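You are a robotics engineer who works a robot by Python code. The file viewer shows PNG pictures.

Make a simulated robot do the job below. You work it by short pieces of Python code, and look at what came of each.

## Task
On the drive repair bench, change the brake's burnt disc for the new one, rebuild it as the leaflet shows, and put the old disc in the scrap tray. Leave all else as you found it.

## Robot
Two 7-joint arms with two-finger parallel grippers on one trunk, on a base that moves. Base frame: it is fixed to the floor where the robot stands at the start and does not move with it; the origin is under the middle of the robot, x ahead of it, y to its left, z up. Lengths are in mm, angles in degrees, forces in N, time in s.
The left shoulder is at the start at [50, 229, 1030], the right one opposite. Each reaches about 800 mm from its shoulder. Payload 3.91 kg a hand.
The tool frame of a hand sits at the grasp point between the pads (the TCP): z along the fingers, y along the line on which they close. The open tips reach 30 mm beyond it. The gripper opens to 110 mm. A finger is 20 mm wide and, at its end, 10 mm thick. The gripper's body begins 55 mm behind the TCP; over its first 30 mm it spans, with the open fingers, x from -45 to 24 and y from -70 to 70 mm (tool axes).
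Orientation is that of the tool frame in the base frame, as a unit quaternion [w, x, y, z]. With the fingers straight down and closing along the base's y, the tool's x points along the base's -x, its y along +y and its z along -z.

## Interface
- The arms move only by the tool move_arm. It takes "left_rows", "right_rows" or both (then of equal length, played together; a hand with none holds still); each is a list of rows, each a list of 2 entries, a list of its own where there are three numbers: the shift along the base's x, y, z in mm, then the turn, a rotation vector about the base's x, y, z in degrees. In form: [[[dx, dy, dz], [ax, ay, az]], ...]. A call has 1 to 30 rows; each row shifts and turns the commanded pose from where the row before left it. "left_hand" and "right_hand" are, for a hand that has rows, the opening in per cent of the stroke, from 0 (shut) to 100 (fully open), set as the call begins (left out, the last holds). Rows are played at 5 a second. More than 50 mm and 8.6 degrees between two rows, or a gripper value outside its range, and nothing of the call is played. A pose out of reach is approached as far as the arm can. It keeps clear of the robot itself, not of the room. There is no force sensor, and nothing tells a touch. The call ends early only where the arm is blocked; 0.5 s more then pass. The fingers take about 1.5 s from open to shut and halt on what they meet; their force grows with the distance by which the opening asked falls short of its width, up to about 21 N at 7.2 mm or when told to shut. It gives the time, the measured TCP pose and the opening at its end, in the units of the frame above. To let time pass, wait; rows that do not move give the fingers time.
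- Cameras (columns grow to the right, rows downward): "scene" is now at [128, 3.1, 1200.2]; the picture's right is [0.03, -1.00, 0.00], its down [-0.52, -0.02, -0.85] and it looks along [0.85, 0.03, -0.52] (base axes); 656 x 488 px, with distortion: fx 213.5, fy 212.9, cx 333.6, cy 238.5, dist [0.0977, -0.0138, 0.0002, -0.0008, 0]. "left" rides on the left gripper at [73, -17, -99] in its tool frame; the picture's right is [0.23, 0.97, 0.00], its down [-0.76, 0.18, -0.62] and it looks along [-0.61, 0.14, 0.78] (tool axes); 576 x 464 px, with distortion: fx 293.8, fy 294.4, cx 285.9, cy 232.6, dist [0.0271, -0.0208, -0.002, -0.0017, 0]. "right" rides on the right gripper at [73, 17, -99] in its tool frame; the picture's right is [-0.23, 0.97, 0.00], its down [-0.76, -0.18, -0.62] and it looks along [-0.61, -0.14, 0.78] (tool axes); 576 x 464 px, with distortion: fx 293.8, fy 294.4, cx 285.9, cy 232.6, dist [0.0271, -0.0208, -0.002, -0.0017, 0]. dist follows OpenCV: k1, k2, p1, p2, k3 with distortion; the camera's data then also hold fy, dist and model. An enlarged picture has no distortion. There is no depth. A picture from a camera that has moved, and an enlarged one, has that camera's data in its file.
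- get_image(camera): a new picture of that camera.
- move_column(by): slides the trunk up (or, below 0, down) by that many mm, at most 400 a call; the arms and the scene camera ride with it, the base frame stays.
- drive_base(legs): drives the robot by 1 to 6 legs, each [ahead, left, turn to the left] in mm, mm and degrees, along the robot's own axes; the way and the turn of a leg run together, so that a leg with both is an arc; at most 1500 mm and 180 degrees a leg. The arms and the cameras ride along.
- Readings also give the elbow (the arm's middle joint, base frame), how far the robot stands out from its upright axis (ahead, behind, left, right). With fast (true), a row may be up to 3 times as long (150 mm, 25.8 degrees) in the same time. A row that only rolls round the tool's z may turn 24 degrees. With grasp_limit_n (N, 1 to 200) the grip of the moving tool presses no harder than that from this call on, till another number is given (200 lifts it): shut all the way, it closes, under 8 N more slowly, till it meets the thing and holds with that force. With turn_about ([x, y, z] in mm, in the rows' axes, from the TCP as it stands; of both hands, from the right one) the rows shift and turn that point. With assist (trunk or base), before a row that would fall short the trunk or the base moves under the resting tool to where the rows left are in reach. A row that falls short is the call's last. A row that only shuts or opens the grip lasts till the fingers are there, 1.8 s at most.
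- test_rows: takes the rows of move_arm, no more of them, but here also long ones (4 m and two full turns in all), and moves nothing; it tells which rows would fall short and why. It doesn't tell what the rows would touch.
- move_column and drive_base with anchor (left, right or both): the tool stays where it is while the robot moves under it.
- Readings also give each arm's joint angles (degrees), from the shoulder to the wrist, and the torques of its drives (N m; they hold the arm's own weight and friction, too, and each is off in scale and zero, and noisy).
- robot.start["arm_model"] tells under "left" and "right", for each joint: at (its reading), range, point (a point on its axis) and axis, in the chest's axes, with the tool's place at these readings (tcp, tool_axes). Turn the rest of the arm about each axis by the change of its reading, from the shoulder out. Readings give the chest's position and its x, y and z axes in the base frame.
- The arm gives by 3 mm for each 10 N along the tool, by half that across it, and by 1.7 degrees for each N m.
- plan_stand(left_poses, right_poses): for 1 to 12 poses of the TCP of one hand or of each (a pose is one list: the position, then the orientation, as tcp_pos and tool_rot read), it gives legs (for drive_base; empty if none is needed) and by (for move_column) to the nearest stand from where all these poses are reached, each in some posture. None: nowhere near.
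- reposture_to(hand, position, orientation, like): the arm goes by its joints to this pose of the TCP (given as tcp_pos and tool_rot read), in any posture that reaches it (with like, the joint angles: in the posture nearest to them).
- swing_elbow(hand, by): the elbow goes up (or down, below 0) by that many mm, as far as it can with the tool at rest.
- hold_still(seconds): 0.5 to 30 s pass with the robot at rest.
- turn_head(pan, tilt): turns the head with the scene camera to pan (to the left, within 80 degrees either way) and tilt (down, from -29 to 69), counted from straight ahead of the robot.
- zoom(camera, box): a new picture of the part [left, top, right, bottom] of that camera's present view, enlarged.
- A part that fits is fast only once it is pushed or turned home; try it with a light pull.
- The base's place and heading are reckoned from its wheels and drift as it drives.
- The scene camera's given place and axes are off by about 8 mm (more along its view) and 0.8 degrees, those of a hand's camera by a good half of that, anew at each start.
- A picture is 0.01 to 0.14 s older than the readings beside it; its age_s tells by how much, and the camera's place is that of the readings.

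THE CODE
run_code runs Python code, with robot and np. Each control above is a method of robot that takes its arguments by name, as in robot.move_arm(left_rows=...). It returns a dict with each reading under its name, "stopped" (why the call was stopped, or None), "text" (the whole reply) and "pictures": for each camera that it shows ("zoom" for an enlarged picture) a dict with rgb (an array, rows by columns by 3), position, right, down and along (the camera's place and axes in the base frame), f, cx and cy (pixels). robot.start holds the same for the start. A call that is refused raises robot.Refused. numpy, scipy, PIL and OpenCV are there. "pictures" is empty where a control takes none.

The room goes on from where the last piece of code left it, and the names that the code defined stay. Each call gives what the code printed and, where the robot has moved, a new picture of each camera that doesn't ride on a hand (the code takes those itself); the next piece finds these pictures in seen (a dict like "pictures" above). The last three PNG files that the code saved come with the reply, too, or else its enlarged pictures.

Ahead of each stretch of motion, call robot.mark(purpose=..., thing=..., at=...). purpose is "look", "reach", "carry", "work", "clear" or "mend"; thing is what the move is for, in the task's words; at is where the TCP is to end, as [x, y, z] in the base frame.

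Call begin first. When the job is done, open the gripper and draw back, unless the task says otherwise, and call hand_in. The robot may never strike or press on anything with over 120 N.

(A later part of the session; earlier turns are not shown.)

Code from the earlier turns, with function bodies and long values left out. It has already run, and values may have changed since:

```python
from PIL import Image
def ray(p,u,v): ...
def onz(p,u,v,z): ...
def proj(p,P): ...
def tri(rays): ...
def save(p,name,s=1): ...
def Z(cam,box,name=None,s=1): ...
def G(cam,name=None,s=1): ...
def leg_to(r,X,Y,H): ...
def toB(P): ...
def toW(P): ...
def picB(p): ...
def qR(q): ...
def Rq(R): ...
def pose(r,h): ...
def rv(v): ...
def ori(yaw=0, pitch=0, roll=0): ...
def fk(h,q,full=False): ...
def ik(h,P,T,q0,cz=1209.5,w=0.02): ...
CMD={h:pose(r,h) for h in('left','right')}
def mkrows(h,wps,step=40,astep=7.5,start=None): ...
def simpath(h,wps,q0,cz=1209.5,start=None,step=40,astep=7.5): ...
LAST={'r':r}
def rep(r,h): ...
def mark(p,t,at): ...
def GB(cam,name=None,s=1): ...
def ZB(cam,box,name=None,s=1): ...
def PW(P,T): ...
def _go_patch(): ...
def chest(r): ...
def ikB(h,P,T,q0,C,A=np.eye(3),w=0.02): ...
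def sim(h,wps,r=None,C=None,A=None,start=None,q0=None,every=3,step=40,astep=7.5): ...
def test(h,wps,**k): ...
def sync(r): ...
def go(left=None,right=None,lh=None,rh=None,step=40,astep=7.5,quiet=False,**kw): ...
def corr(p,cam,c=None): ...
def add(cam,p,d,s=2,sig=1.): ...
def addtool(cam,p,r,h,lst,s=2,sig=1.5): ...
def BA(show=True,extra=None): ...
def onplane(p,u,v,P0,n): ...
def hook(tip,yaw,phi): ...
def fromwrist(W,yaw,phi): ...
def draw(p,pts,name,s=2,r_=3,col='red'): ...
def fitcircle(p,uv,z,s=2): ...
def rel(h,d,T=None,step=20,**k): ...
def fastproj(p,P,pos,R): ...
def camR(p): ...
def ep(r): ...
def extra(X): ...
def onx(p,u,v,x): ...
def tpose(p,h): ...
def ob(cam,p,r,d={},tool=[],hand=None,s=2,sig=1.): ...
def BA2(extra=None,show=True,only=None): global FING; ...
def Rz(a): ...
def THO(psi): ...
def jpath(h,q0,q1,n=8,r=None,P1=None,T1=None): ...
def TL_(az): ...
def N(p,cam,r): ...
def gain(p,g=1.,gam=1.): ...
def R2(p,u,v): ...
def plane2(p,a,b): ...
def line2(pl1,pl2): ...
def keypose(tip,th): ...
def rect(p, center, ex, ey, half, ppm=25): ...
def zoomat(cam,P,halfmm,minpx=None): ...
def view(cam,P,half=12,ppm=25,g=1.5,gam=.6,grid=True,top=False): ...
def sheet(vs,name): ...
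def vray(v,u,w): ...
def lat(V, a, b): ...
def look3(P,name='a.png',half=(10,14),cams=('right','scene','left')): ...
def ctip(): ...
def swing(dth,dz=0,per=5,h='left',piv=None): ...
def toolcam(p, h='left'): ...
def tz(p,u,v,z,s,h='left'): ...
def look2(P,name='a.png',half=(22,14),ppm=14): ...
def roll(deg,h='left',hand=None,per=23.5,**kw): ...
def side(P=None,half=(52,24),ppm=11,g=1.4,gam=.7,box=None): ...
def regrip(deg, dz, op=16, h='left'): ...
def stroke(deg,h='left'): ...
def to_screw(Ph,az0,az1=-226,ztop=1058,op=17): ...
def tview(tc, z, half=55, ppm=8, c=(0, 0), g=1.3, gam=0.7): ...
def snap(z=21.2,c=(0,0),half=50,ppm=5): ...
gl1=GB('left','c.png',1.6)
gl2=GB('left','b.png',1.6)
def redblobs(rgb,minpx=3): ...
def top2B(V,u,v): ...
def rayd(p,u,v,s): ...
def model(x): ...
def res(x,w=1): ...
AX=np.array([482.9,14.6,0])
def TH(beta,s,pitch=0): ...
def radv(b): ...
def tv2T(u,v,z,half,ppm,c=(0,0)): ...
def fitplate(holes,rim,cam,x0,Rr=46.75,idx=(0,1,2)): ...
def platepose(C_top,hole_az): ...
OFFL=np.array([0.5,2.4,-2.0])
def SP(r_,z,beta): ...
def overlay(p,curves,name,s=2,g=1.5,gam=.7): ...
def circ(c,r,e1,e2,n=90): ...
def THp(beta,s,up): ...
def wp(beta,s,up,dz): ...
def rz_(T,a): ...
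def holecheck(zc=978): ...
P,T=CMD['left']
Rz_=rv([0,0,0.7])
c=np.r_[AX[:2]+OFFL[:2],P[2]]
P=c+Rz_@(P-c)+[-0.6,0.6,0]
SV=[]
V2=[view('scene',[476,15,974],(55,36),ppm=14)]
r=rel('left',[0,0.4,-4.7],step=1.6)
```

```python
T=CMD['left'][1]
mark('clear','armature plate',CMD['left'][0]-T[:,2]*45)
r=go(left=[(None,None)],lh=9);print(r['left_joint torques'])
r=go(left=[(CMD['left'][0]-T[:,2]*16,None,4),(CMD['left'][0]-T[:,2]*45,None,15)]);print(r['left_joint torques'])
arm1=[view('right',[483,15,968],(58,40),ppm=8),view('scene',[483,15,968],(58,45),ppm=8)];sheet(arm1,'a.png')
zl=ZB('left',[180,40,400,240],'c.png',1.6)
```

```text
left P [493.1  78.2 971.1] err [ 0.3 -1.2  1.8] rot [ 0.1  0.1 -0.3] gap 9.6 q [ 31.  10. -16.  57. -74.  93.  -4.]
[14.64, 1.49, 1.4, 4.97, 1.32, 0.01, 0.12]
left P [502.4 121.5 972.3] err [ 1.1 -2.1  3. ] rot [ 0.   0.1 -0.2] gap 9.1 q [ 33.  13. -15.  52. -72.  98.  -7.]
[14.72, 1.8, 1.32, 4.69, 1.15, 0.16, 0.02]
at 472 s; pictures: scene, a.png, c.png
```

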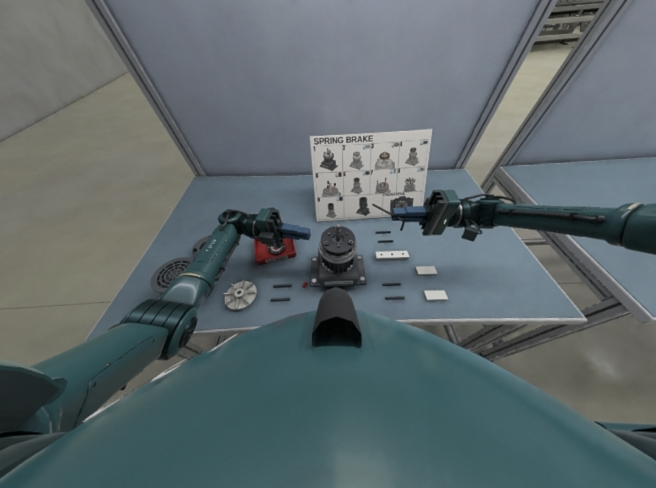

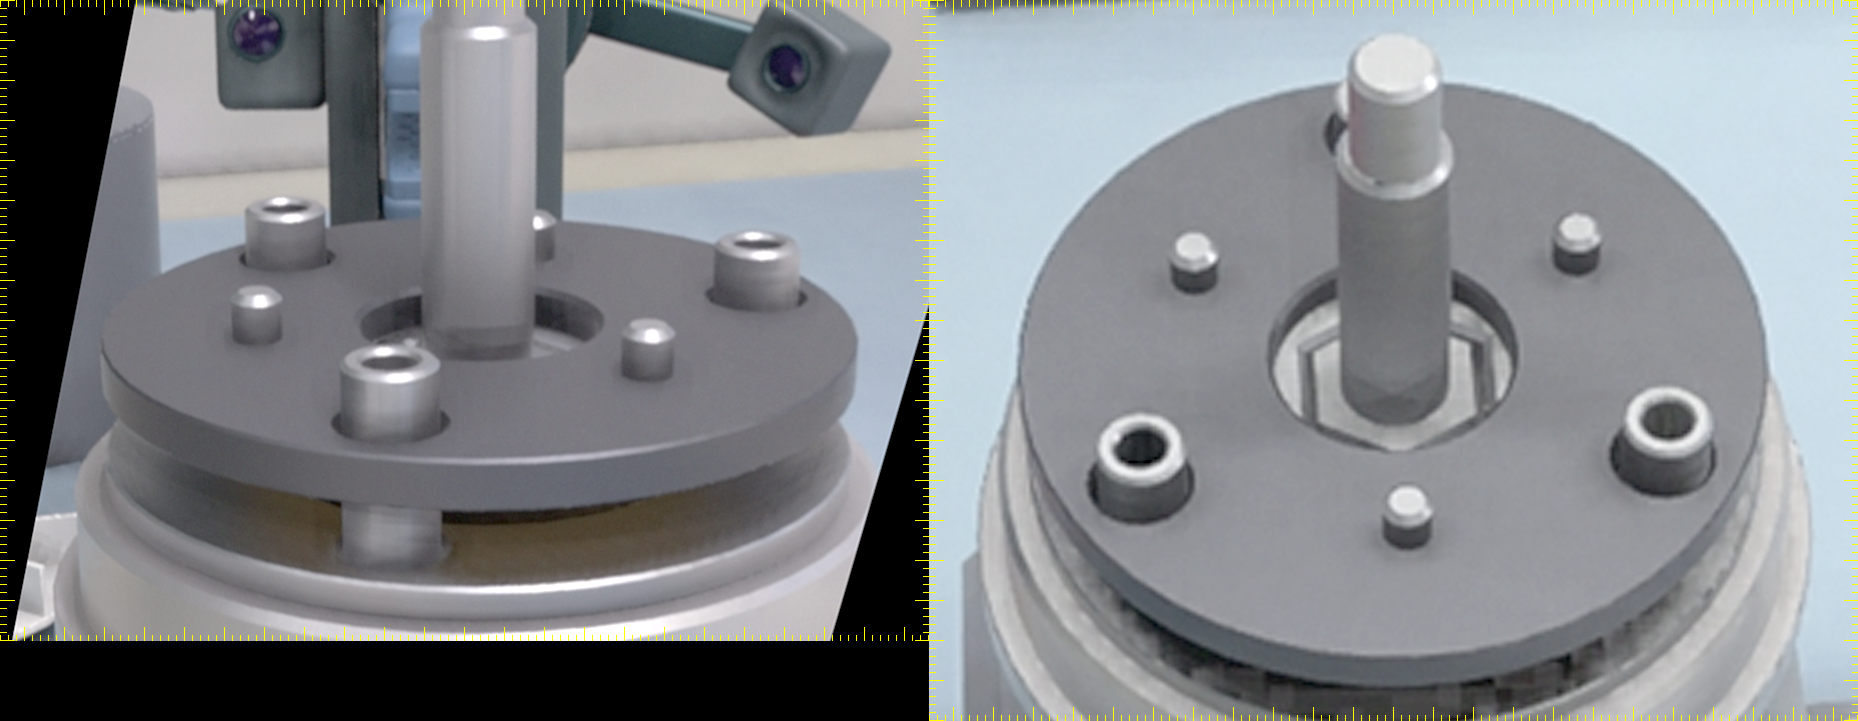

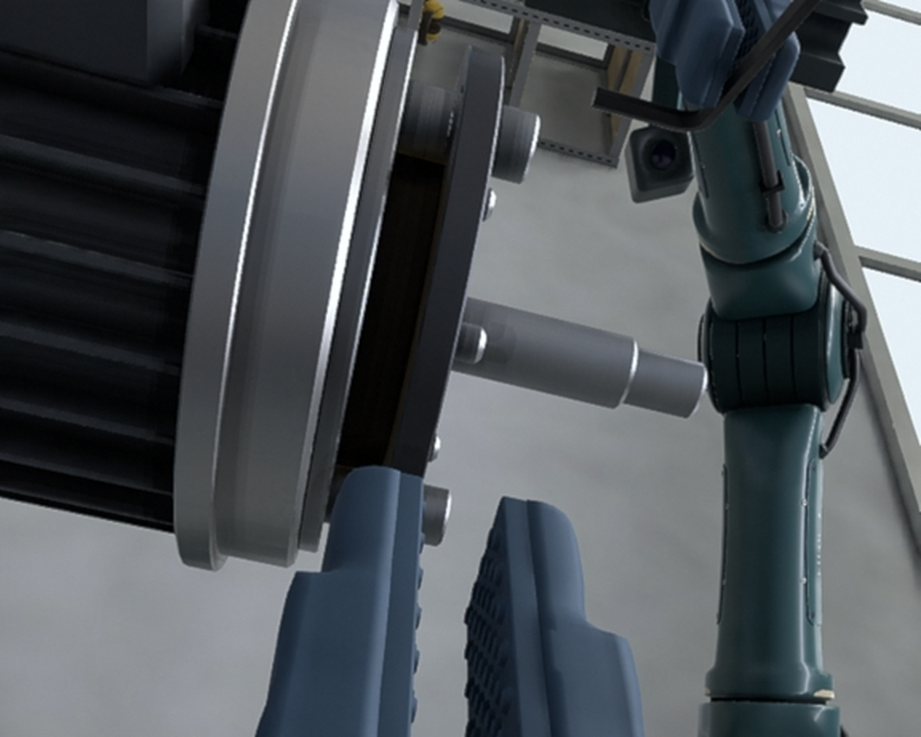

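```python
V=[view('scene',[431,117,807],20,ppm=20,top=True),view('scene',[751,400,807],20,ppm=20,top=True),view('scene',[751,400,807],20,ppm=20)];sheet(V,'a.png')
def topB(p,P,half,ppm,g=1.4):
    return dict(I=Image.fromarray((np.clip(rect(p,np.array(P,float),np.array([0,-1.,0]),np.array([1.,0,0]),half,ppm)/255*g,0,1)**.7*255).astype(np.uint8)))
sheet([topB(corr(gl1,'left'),[431,117,807],20,20),topB(corr(gl2,'left'),[431,117,807],20,20)],'b.png')
GB('left','c.png',1.6)
print(LAST['r']['text'][:2500])
```

```text
time: 472.2
left_tcp_pos: [1020.3, -15.4, 972.3]
left_tool_rot: [0.496, 0.495, 0.505, 0.504]
left_finger_gap: 9.1
left_joint angles: [33.2, 13.3, -15.0, 52.5, -71.7, 97.8, -6.6]
left_joint torques: [14.72, 1.8, 1.32, 4.69, 1.15, 0.16, 0.02]
left_elbow: [882.2, -310.2, 1025.6]
right_tcp_pos: [1284.8, 37.6, 1041.5]
right_tool_rot: [0.55, 0.55, -0.445, -0.443]
right_finger_gap: 4.9
right_joint angles: [76.8, 49.9, -113.3, 74.5, 15.9, 68.3, 142.9]
right_joint torques: [11.56, 2.02, 5.26, -0.39, 0.95, 0.63, -0.01]
right_elbow: [1607.3, -128.0, 1210.0]
left joints allow a turn about the tool's z of: [160.0, -180.0]
trunk travel left (down, up): [-487.0, 16.0]
robot x, y, heading: [1217.1, -476.1, 102.5]
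stands out: [612.0, 295.0, 354.0, 522.0]
chest position: [1220.6, -474.2, 1267.1]
chest axes: [[-0.2139, 0.9769, -0.0001], [-0.9769, -0.2139, 0.0], [0.0, 0.0001, 1.0]]
head pan, tilt: [-0.1, 50.0]
at 472 s; pictures: b.png, c.png
```

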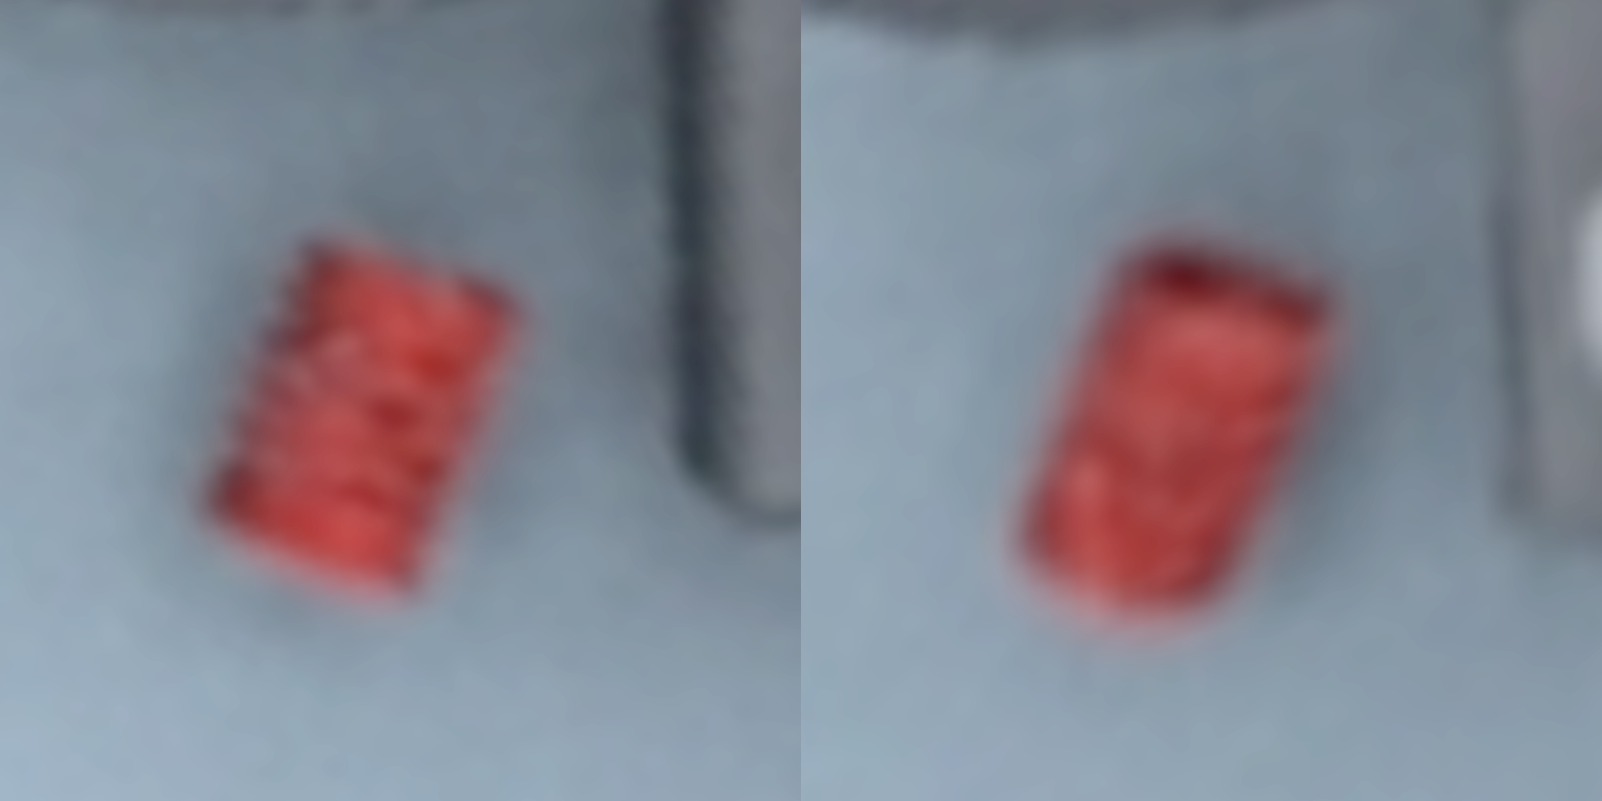

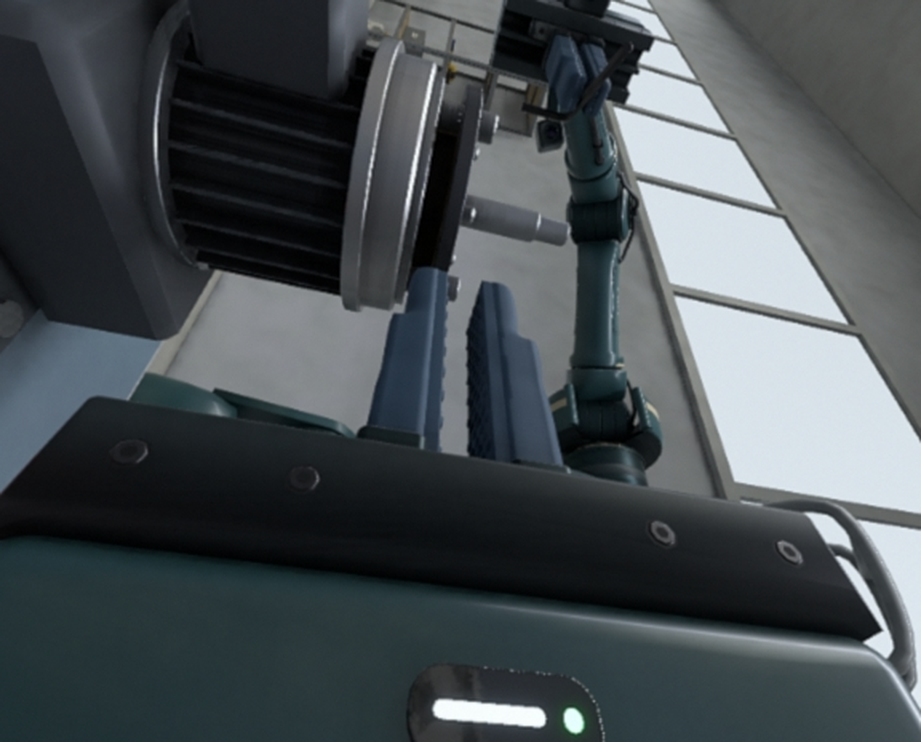

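```python
V=[view('scene',[431,117,807],20,ppm=15,top=True),view('scene',[751,400,807],20,ppm=15,top=True),view('scene',[751,400,807],20,ppm=15)];sheet(V,'a.png')
print(fk('left',np.array(LAST['r']['left_joint angles']),True)[2]+chest(LAST['r'])[0])
```

```text
[[  61.6  187.2 1267.1]
 [  61.6  251.6 1267.1]
 [ 111.2  273.1 1191.4]
 [ 243.7  317.9 1024.2]
 [ 337.1  319.   994.4]
 [ 539.4  306.8  970.8]
 [ 528.6  252.9  970.8]]
at 472 s; pictures: a.png
```

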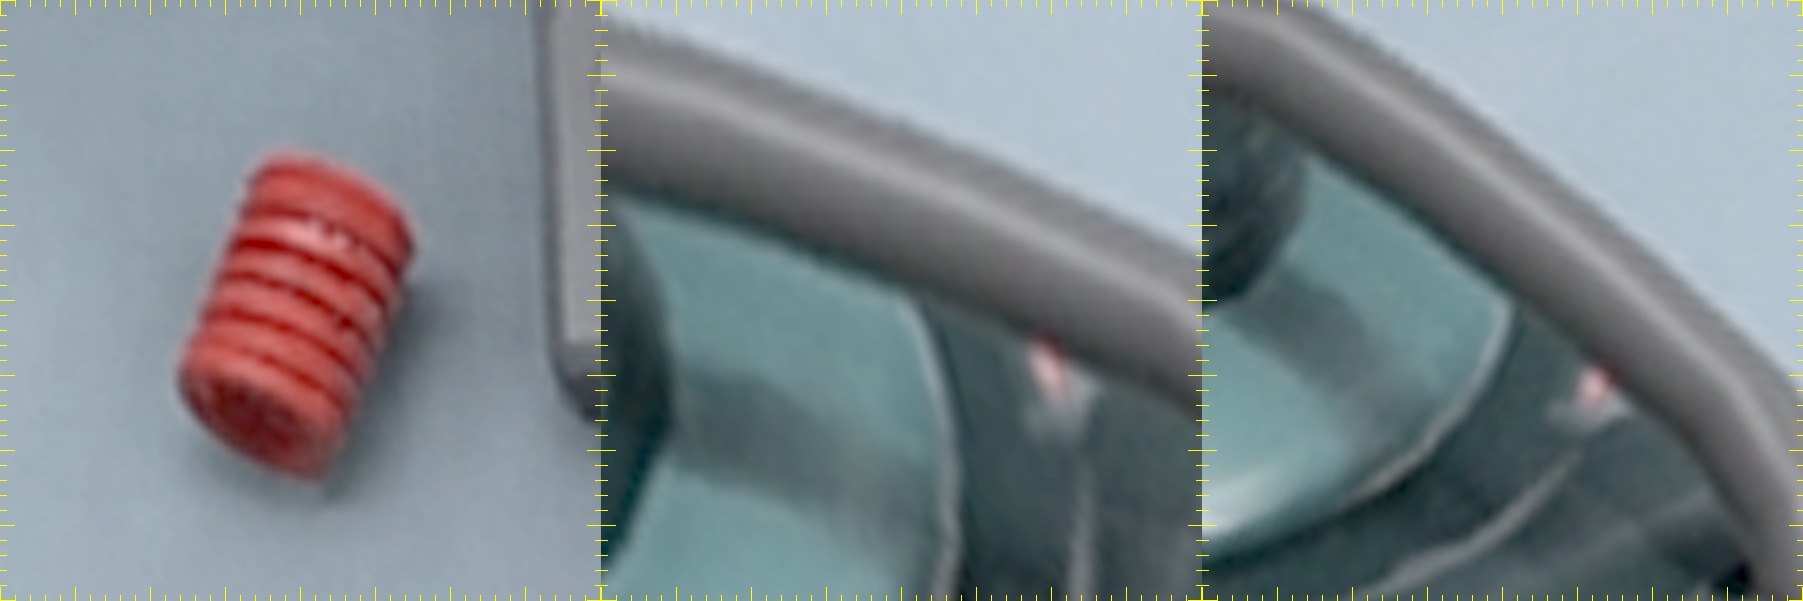

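```python
sp1=np.array([430.3,117.8,807]);a1=radv(-20)
Pk=np.r_[(sp1-8*a1)[:2]+OFFL[:2],829]
mark('mend','spring',Pk)
W=[([455,165,985],TL_(-20))]
test('left',W+[([455,165,985],TL_(-110)),([455,165,985],TL_(-200)),(np.r_[Pk[:2]+[0,4],900],None),(Pk,None)])
go(left=W,lh=13,astep=8.3)
scanpics=[GB('left')]
roll(-180)
scanpics.append(GB('left'))
go(left=[(np.r_[Pk[:2]+[0,8],900],TL_(-200),35),(np.r_[Pk[:2],865],None,20),(np.r_[Pk[:2],842],None,12)])
zl=ZB('left',[220,110,350,215]);tc=toolcam(zl)
Image.fromarray(tview(tc,38,half=28,ppm=16,c=(-5,0))).save('b.png')
sheet([dict(I=Image.fromarray(p['rgb'])) for p in scanpics],'c.png')
V=[view('scene',[424,115,815],(45,35),ppm=10),view('scene',[751,400,807],20,ppm=15,top=True),view('scene',[751,400,807],20,ppm=12)];sheet(V,'a.png')
```

```text
every row is in reach
left P [454.9 163.2 987.3] err [-0.1 -1.8  2.3] rot [ 0.2 -0.1  0.1] gap 14.3 q [  55.   33.  -61.  102. -118.  103.   39.]
left P [423.7 121.3 843.7] err [ 0.4 -1.6  1.7] rot [-0.3 -0.   0.4] gap 14.3 q [  56.   28.  -89.   92. -121.   77. -133.]
at 479 s; pictures: scene, b.png, c.png, a.png
```

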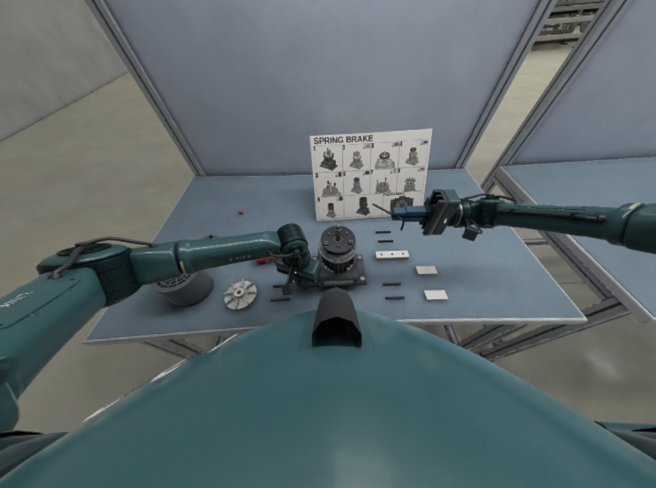

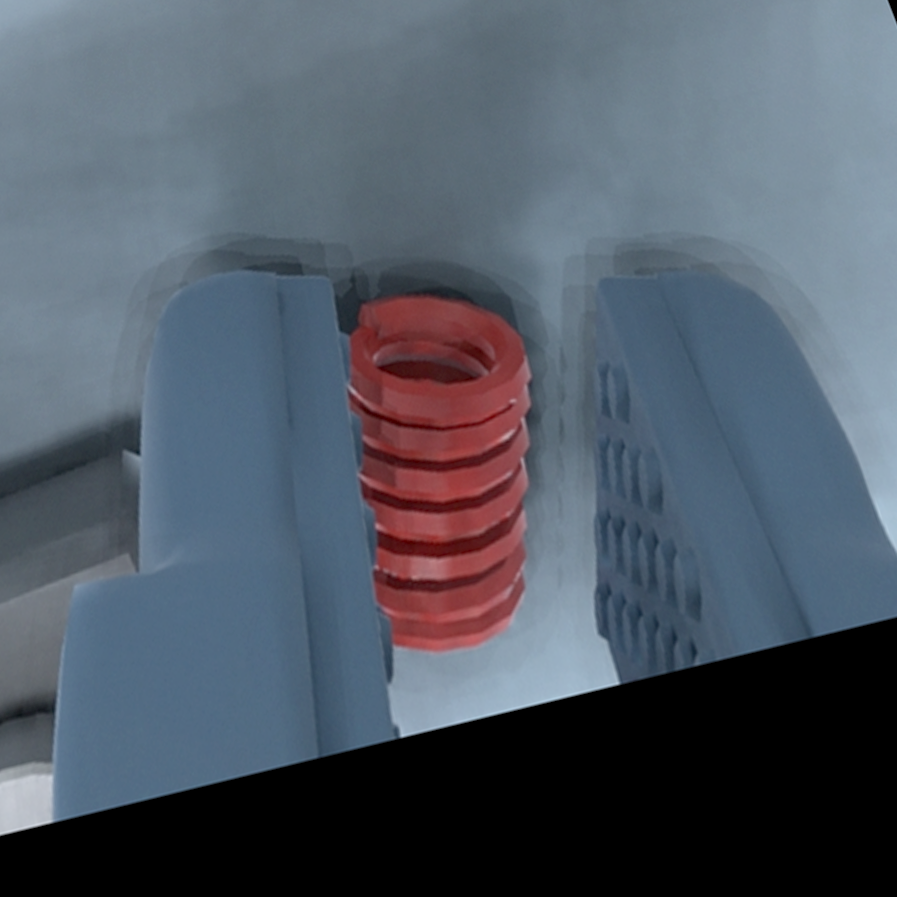

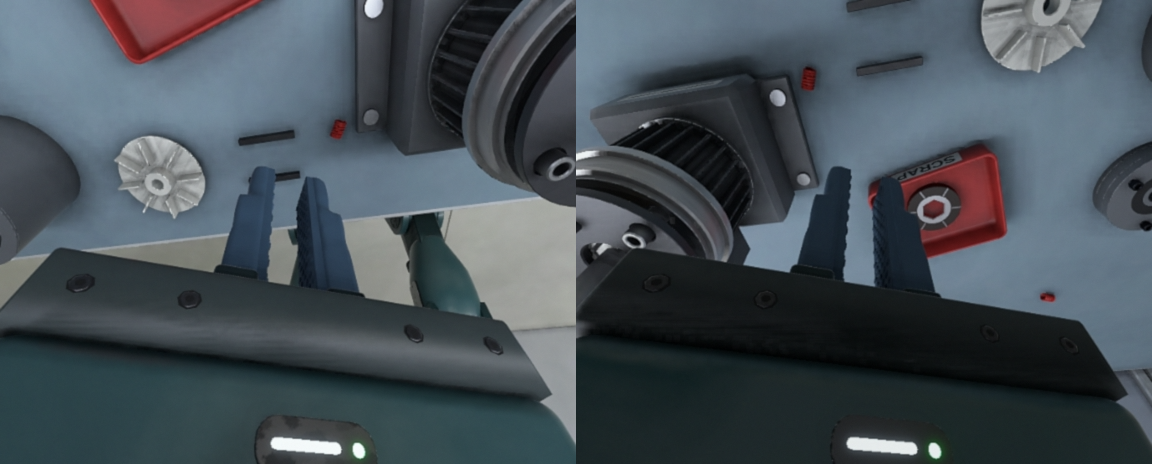

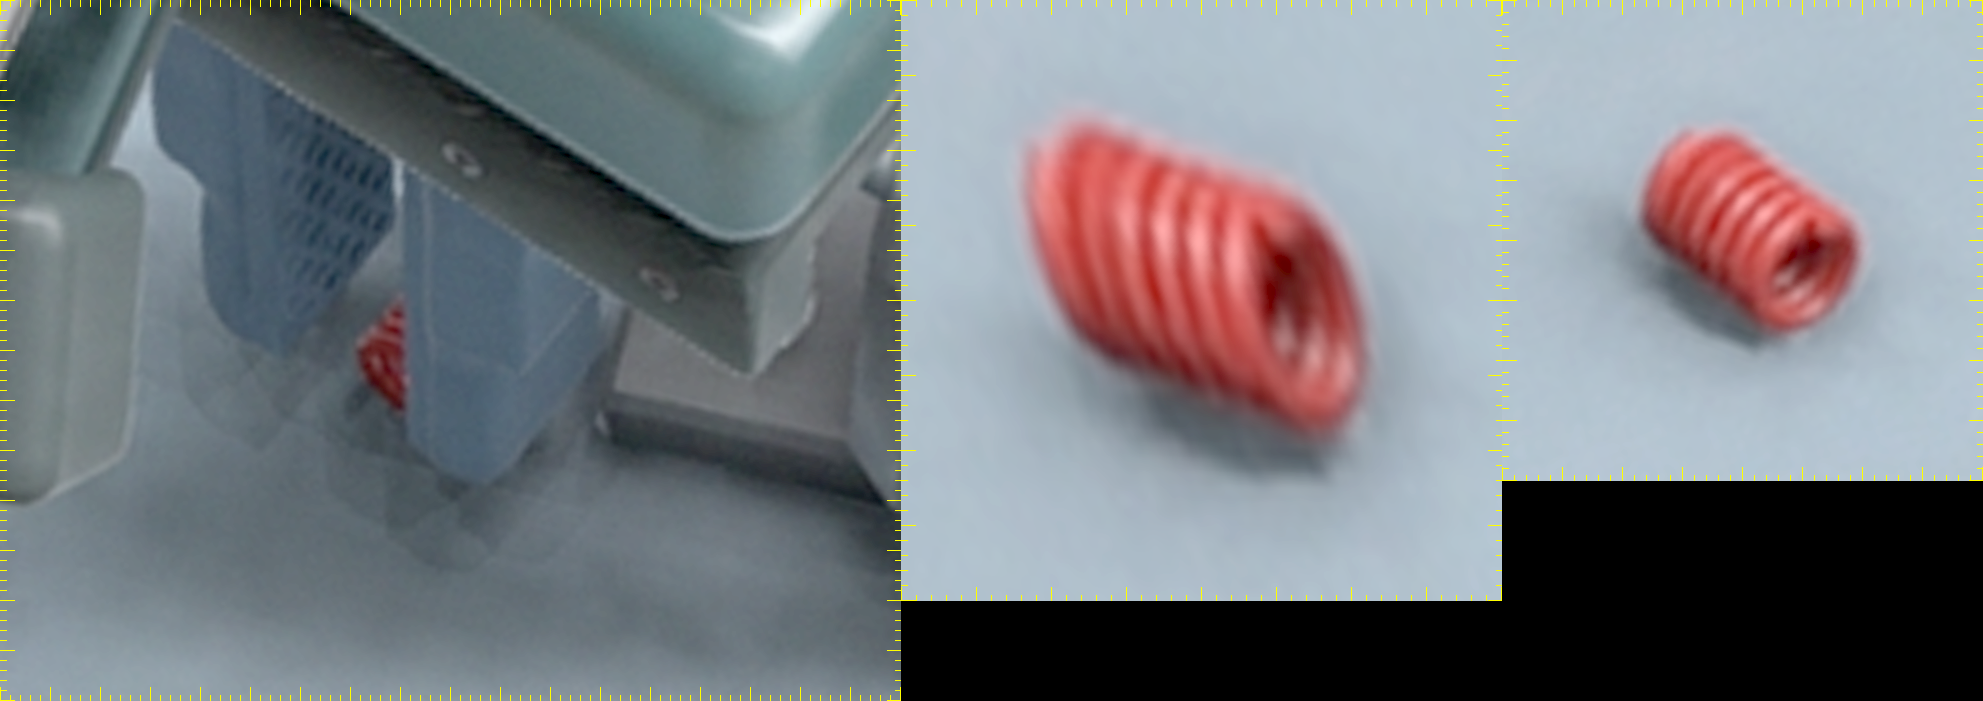

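```python
T=CMD['left'][1];d=T@np.array([1.0,-0.8,0]);P=CMD['left'][0]
r=go(left=[(P+d+[0,0,-3],None,3),(P+d+[0,0,-13.2],None,3.5)]);print(r['left_joint torques'])
def ssnap(z=25,c=(-5,0)): 
    zl=ZB('left',[220,120,350,225]);return dict(I=Image.fromarray(tview(toolcam(zl),z,half=20,ppm=15,c=c)),raw=zl)
TVW=[ssnap()]
r=go(left=[(None,None)],lh=5);TVW.append(ssnap())
r=go(left=[(CMD['left'][0]+[0,1,10],None,5),(CMD['left'][0]+[0,6,50],None,20)]);TVW.append(ssnap());sheet(TVW,'b.png')
```

```text
left P [423.3 121.3 830.5] err [ 1.2 -1.2  1.7] rot [-0.3 -0.   0.4] gap 14.3 q [  55.   28.  -89.   91. -121.   75. -133.]
[13.36, 1.55, 4.24, 3.03, 0.06, -0.11, 0.12]
left P [423.2 121.4 830.4] err [ 1.1 -1.1  1.6] rot [-0.3 -0.   0.4] gap 11.3 q [  55.   28.  -89.   91. -121.   75. -133.]
left P [421.6 128.5 881.5] err [-0.5 -0.   2.7] rot [-0.3 -0.   0.4] gap 11.2 q [  60.   31.  -87.   98. -118.   81. -131.]
at 482 s; pictures: scene, b.png
```

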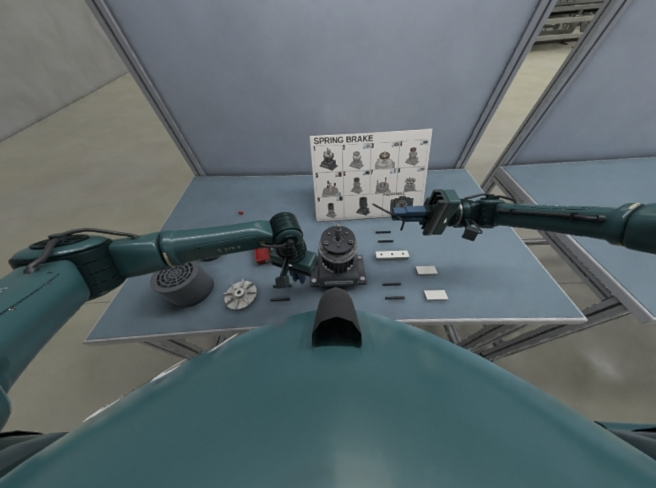

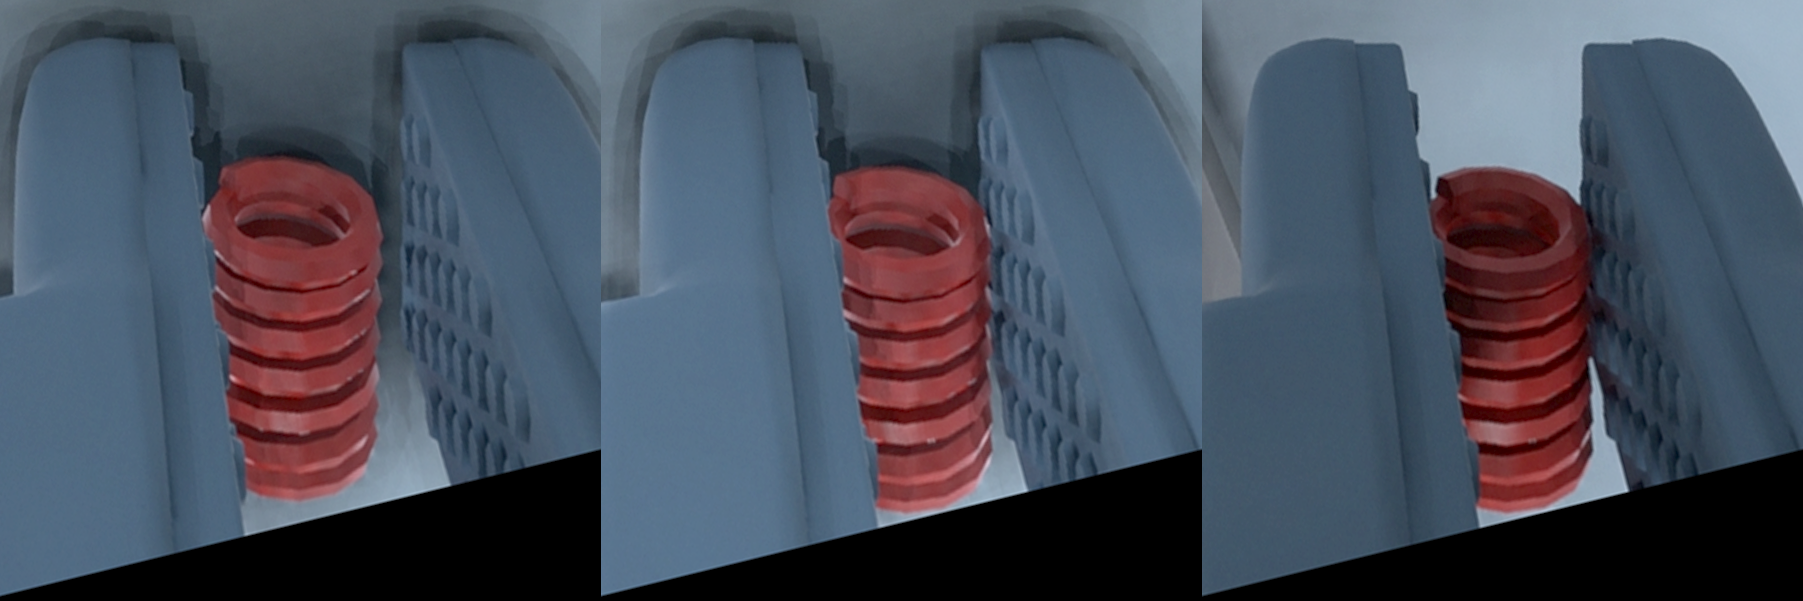

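```python
PEG={1:AX+28*radv(62.4)+[0,0,968.7],2:AX+28*radv(182.4)+[0,0,968.7],3:AX+28*radv(-57.6)+[0,0,968.7]}
def THU(beta): z=-radv(beta);x=np.array([0,0,1.]);return np.stack([x,np.cross(z,x),z],1)
bS=88;TS=THU(bS);sb=np.array([-15.7,0,25.])
def sppose(peg,h,T,sb,off=OFFL): return PEG[peg]+[0,0,h]-T@sb+off
Ph=sppose(1,9,TS,sb)
W=[([432,150,960],None,30),(Ph+55*radv(bS)+[0,0,12],TS),(Ph+[0,0,4],None,18),(Ph,None,4)]
test('left',W);sim('left',W)
mark('mend','spring',sppose(1,0.5,TS,sb))
```

```text
every row is in reach
0 [425. 136. 906.] [  62.   33.  -86.  101. -115.   83. -131.] e 0.0 elb [ 300.  405. 1140.] wr [ 425.  136. 1096.]
3 [436. 148. 962.] [  66.   36.  -80.  101. -104.   88. -132.] e 0.0 elb [ 301.  420. 1162.] wr [ 451.  159. 1151.]
6 [447. 144. 970.] [  63.   35.  -74.   90.  -89.   88. -130.] e 0.0 elb [ 299.  417. 1152.] wr [ 500.  194. 1145.]
9 [458. 139. 977.] [  60.   34.  -68.   80.  -76.   88. -127.] e 0.0 elb [ 294.  413. 1138.] wr [ 534.  232. 1124.]
12 [469. 134. 984.] [  55.   33.  -63.   71.  -64.   87. -122.] e 0.0 elb [ 286.  410. 1122.] wr [ 550.  267. 1093.]
15 [481. 130. 991.] [  50.   33.  -58.   67.  -53.   84. -114.] e 0.0 elb [ 272.  410. 1102.] wr [ 547.  295. 1057.]
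18 [492. 125. 999.] [  43.   34.  -53.   68.  -42.   76. -106.] e 0.0 elb [ 250.  414. 1081.] wr [ 527.  310. 1023.]
21 [ 499.  108. 1001.] [  38.   33.  -50.   71.  -37.   67. -100.] e 0.0 elb [ 234.  411. 1063.] wr [ 505.  298. 1001.]
24 [497.  67. 995.] [  38.   29.  -52.   71.  -38.   62. -100.] e 0.0 elb [ 241.  391. 1055.] wr [504. 257. 995.]
25 [497.  67. 991.] [  38.   29.  -52.   70.  -38.   63. -101.] e 0.0 elb [ 241.  389. 1054.] wr [504. 257. 991.]
at 482 s; pictures: scene
```

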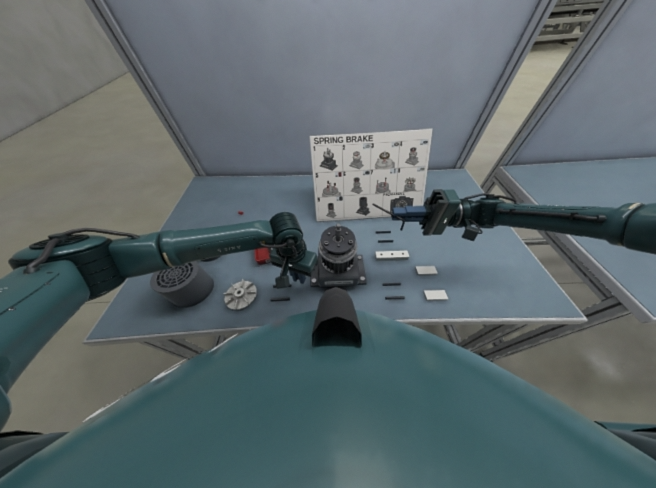

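```python
r=go(left=W,astep=8)
def pegcheck(peg,name='a.png'):
    P=PEG[peg]+[0,0,9]
    V=[view('right',P,(14,18),ppm=22),view('scene',P,(14,18),ppm=22),view('left',P,(14,18),ppm=22)];sheet(V,name);return V
V=pegcheck(1)
```

```text
left P [496.6  65.2 992.2] err [-0.6 -1.6  0.8] rot [0.  0.1 0.3] gap 11.2 q [  37.   29.  -51.   71.  -39.   63. -100.]
at 488 s; pictures: scene, a.png
```

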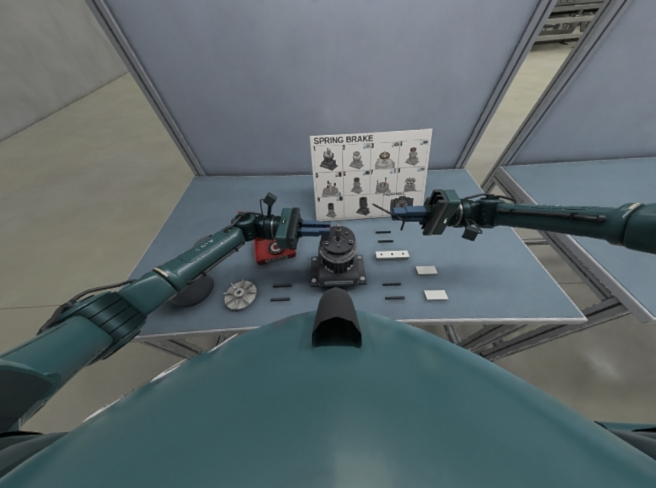

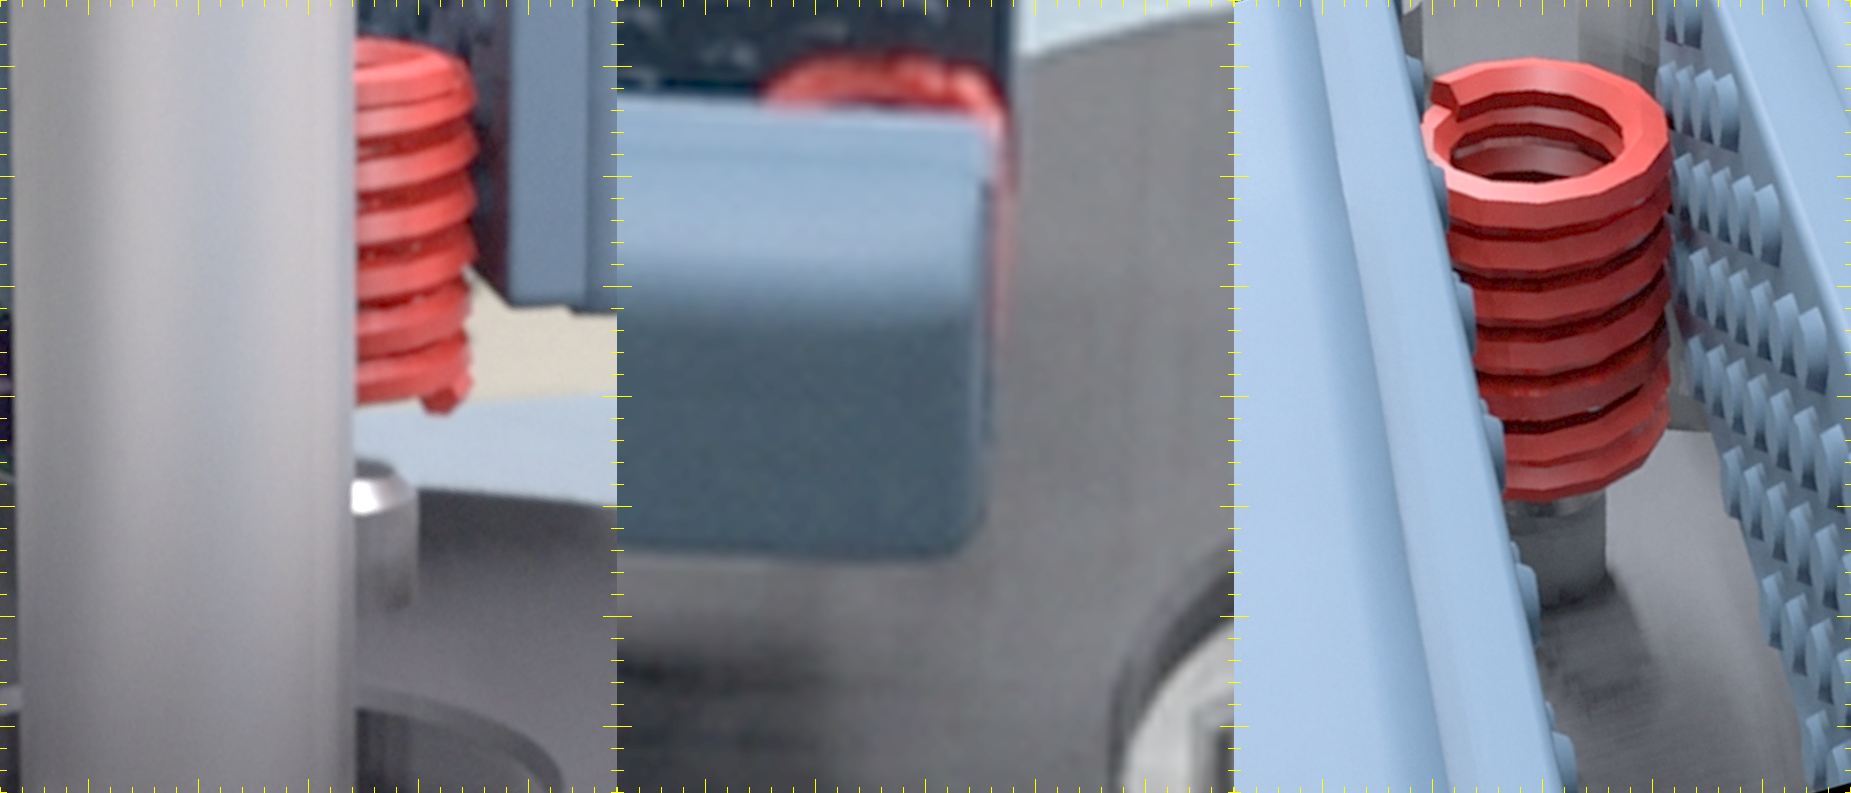

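```python
def review(raw,cam,P,half,ppm,g=1.5,gam=.6):
    p=corr(raw,cam);p.pop('_R',None);P=np.array(P,float);d=P-p['position'];d/=np.linalg.norm(d);ex=np.cross(d,[0,0,1.]);ex/=np.linalg.norm(ex);ey=np.cross(ex,d)
    I=Image.fromarray((np.clip(rect(p,P,ex,ey,half,ppm)/255.*g,0,1)**gam*255).astype(np.uint8));return dict(I=I,P=P,ex=ex,ey=ey,d=d,ppm=ppm,pos=p['position'])
Pc=PEG[1]+[0,-10,9]
Va=review(arm1[1]['raw'],'scene',Pc,(26,20),18);Vb=view('scene',Pc,(26,20),ppm=18);sheet([Va,Vb],'a.png')
```

```text
at 488 s; pictures: a.png
```

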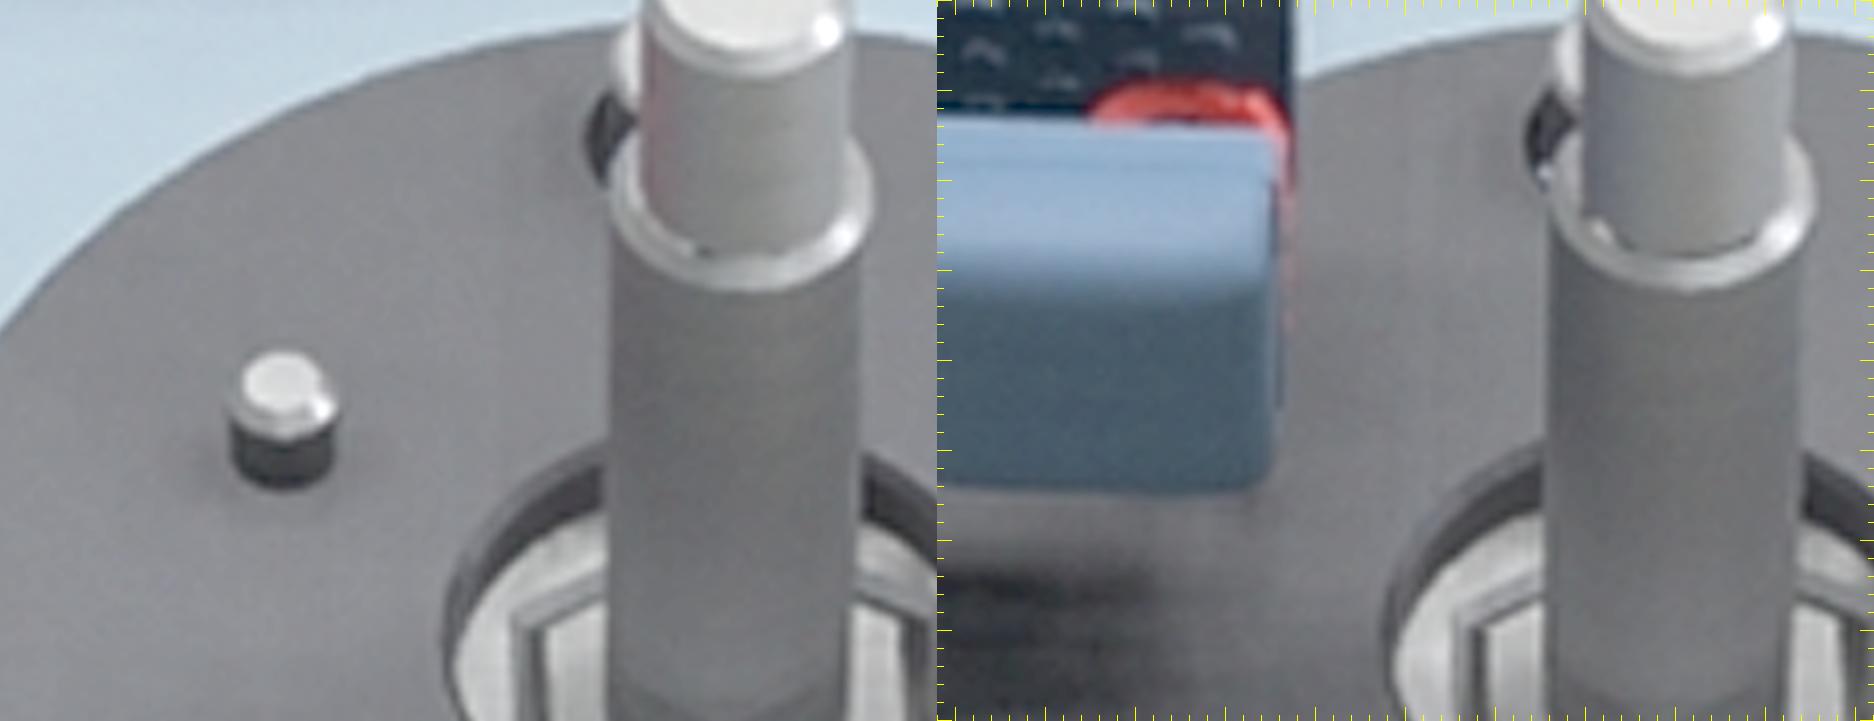

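```python
rel('left',[0.1,-1.65,-1.5],quiet=True)
r=rel('left',[0,0,-4],step=2);print(r['left_joint torques'])
V=pegcheck(1)
```

```text
left P [498.7  63.7 988.2] err [ 1.4 -1.4  2.3] rot [-0.  -0.1  0.3] gap 11.3 q [  37.   28.  -52.   70.  -39.   63. -101.]
[14.48, 2.06, 3.78, 3.86, 1.05, 0.27, 0.0]
at 489 s; pictures: scene, a.png
```

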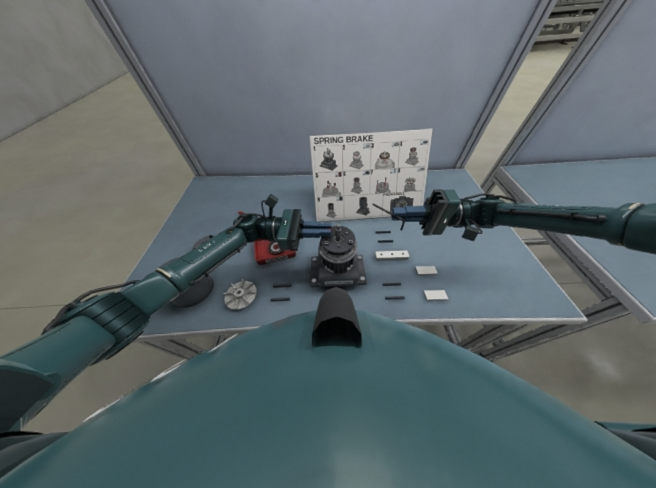

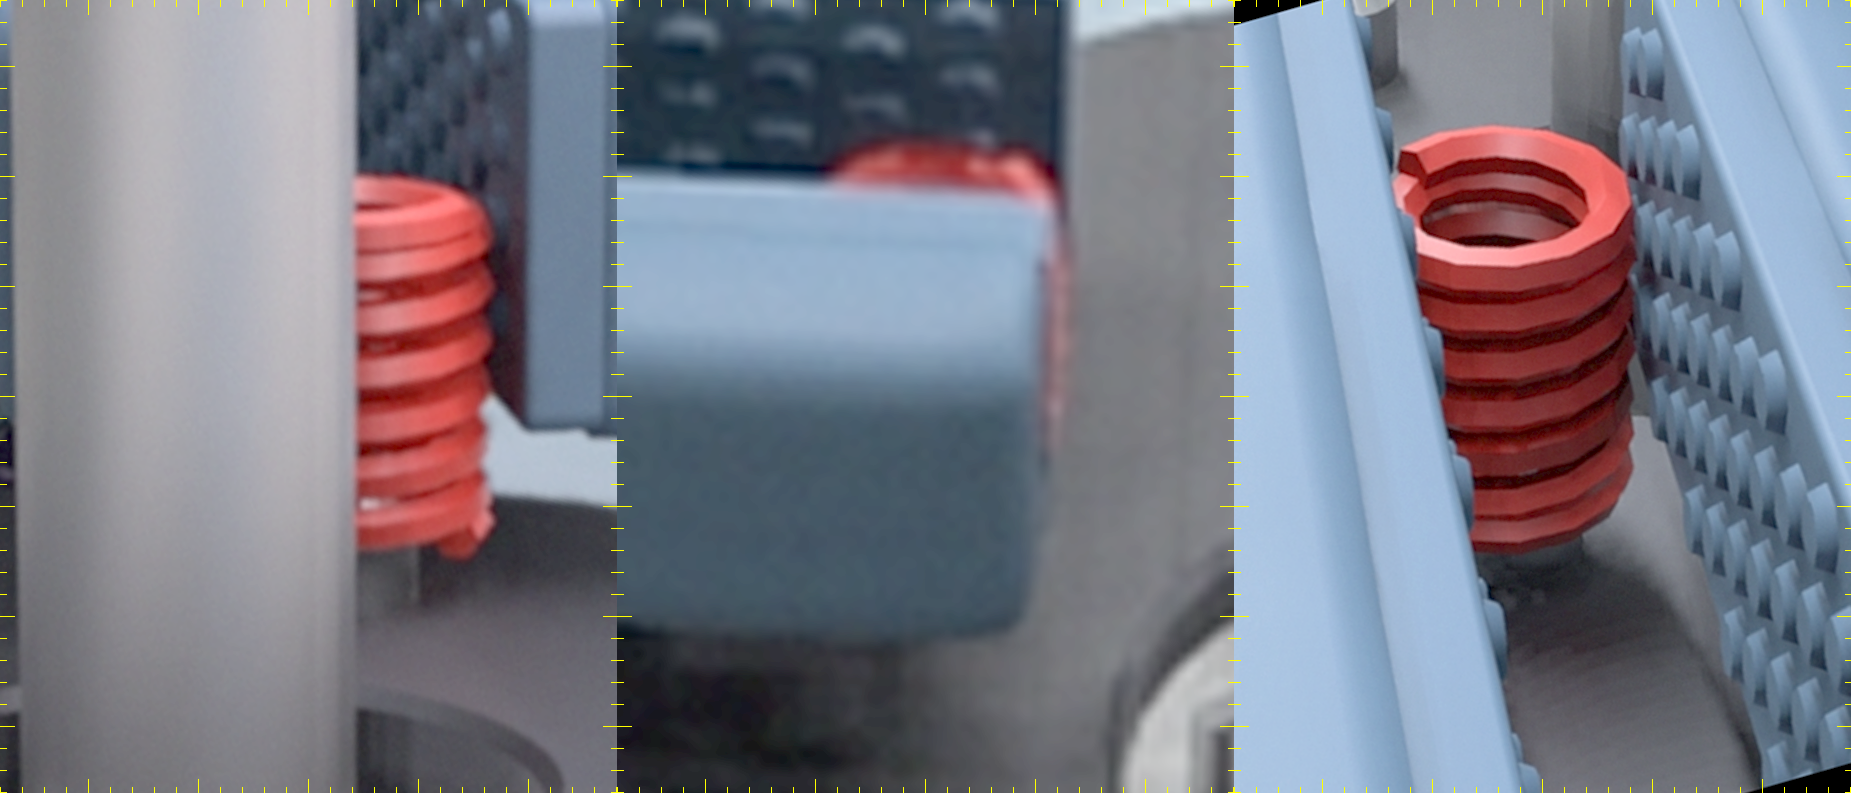

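```python
r=rel('left',[-0.4,0.3,-3.0],step=1.6)
T=CMD['left'][1];mark('clear','spring',CMD['left'][0]-T[:,2]*50)
go(left=[(None,None)],lh=16,quiet=True)
go(left=[(CMD['left'][0]-T[:,2]*16+[0,0,1],None,8),(CMD['left'][0]-T[:,2]*50+[0,0,8],None,17)])
V=[view('right',[483,15,972],(50,22),ppm=9),view('scene',[483,15,972],(52,42),ppm=9)];sheet(V,'a.png')
g=GB('left','b.png',1.6)
```

```text
left P [496.3  65.1 984.4] err [-0.7 -0.4  1.5] rot [-0.1  0.1  0.1] gap 11.3 q [  37.   28.  -51.   69.  -39.   63. -101.]
left P [497.4 114.2 992.9] err [-1.3 -1.2  2. ] rot [-0.1  0.   0.2] gap 17.1 q [  36.   33.  -49.   70.  -37.   68. -101.]
at 492 s; pictures: scene, a.png, b.png
```

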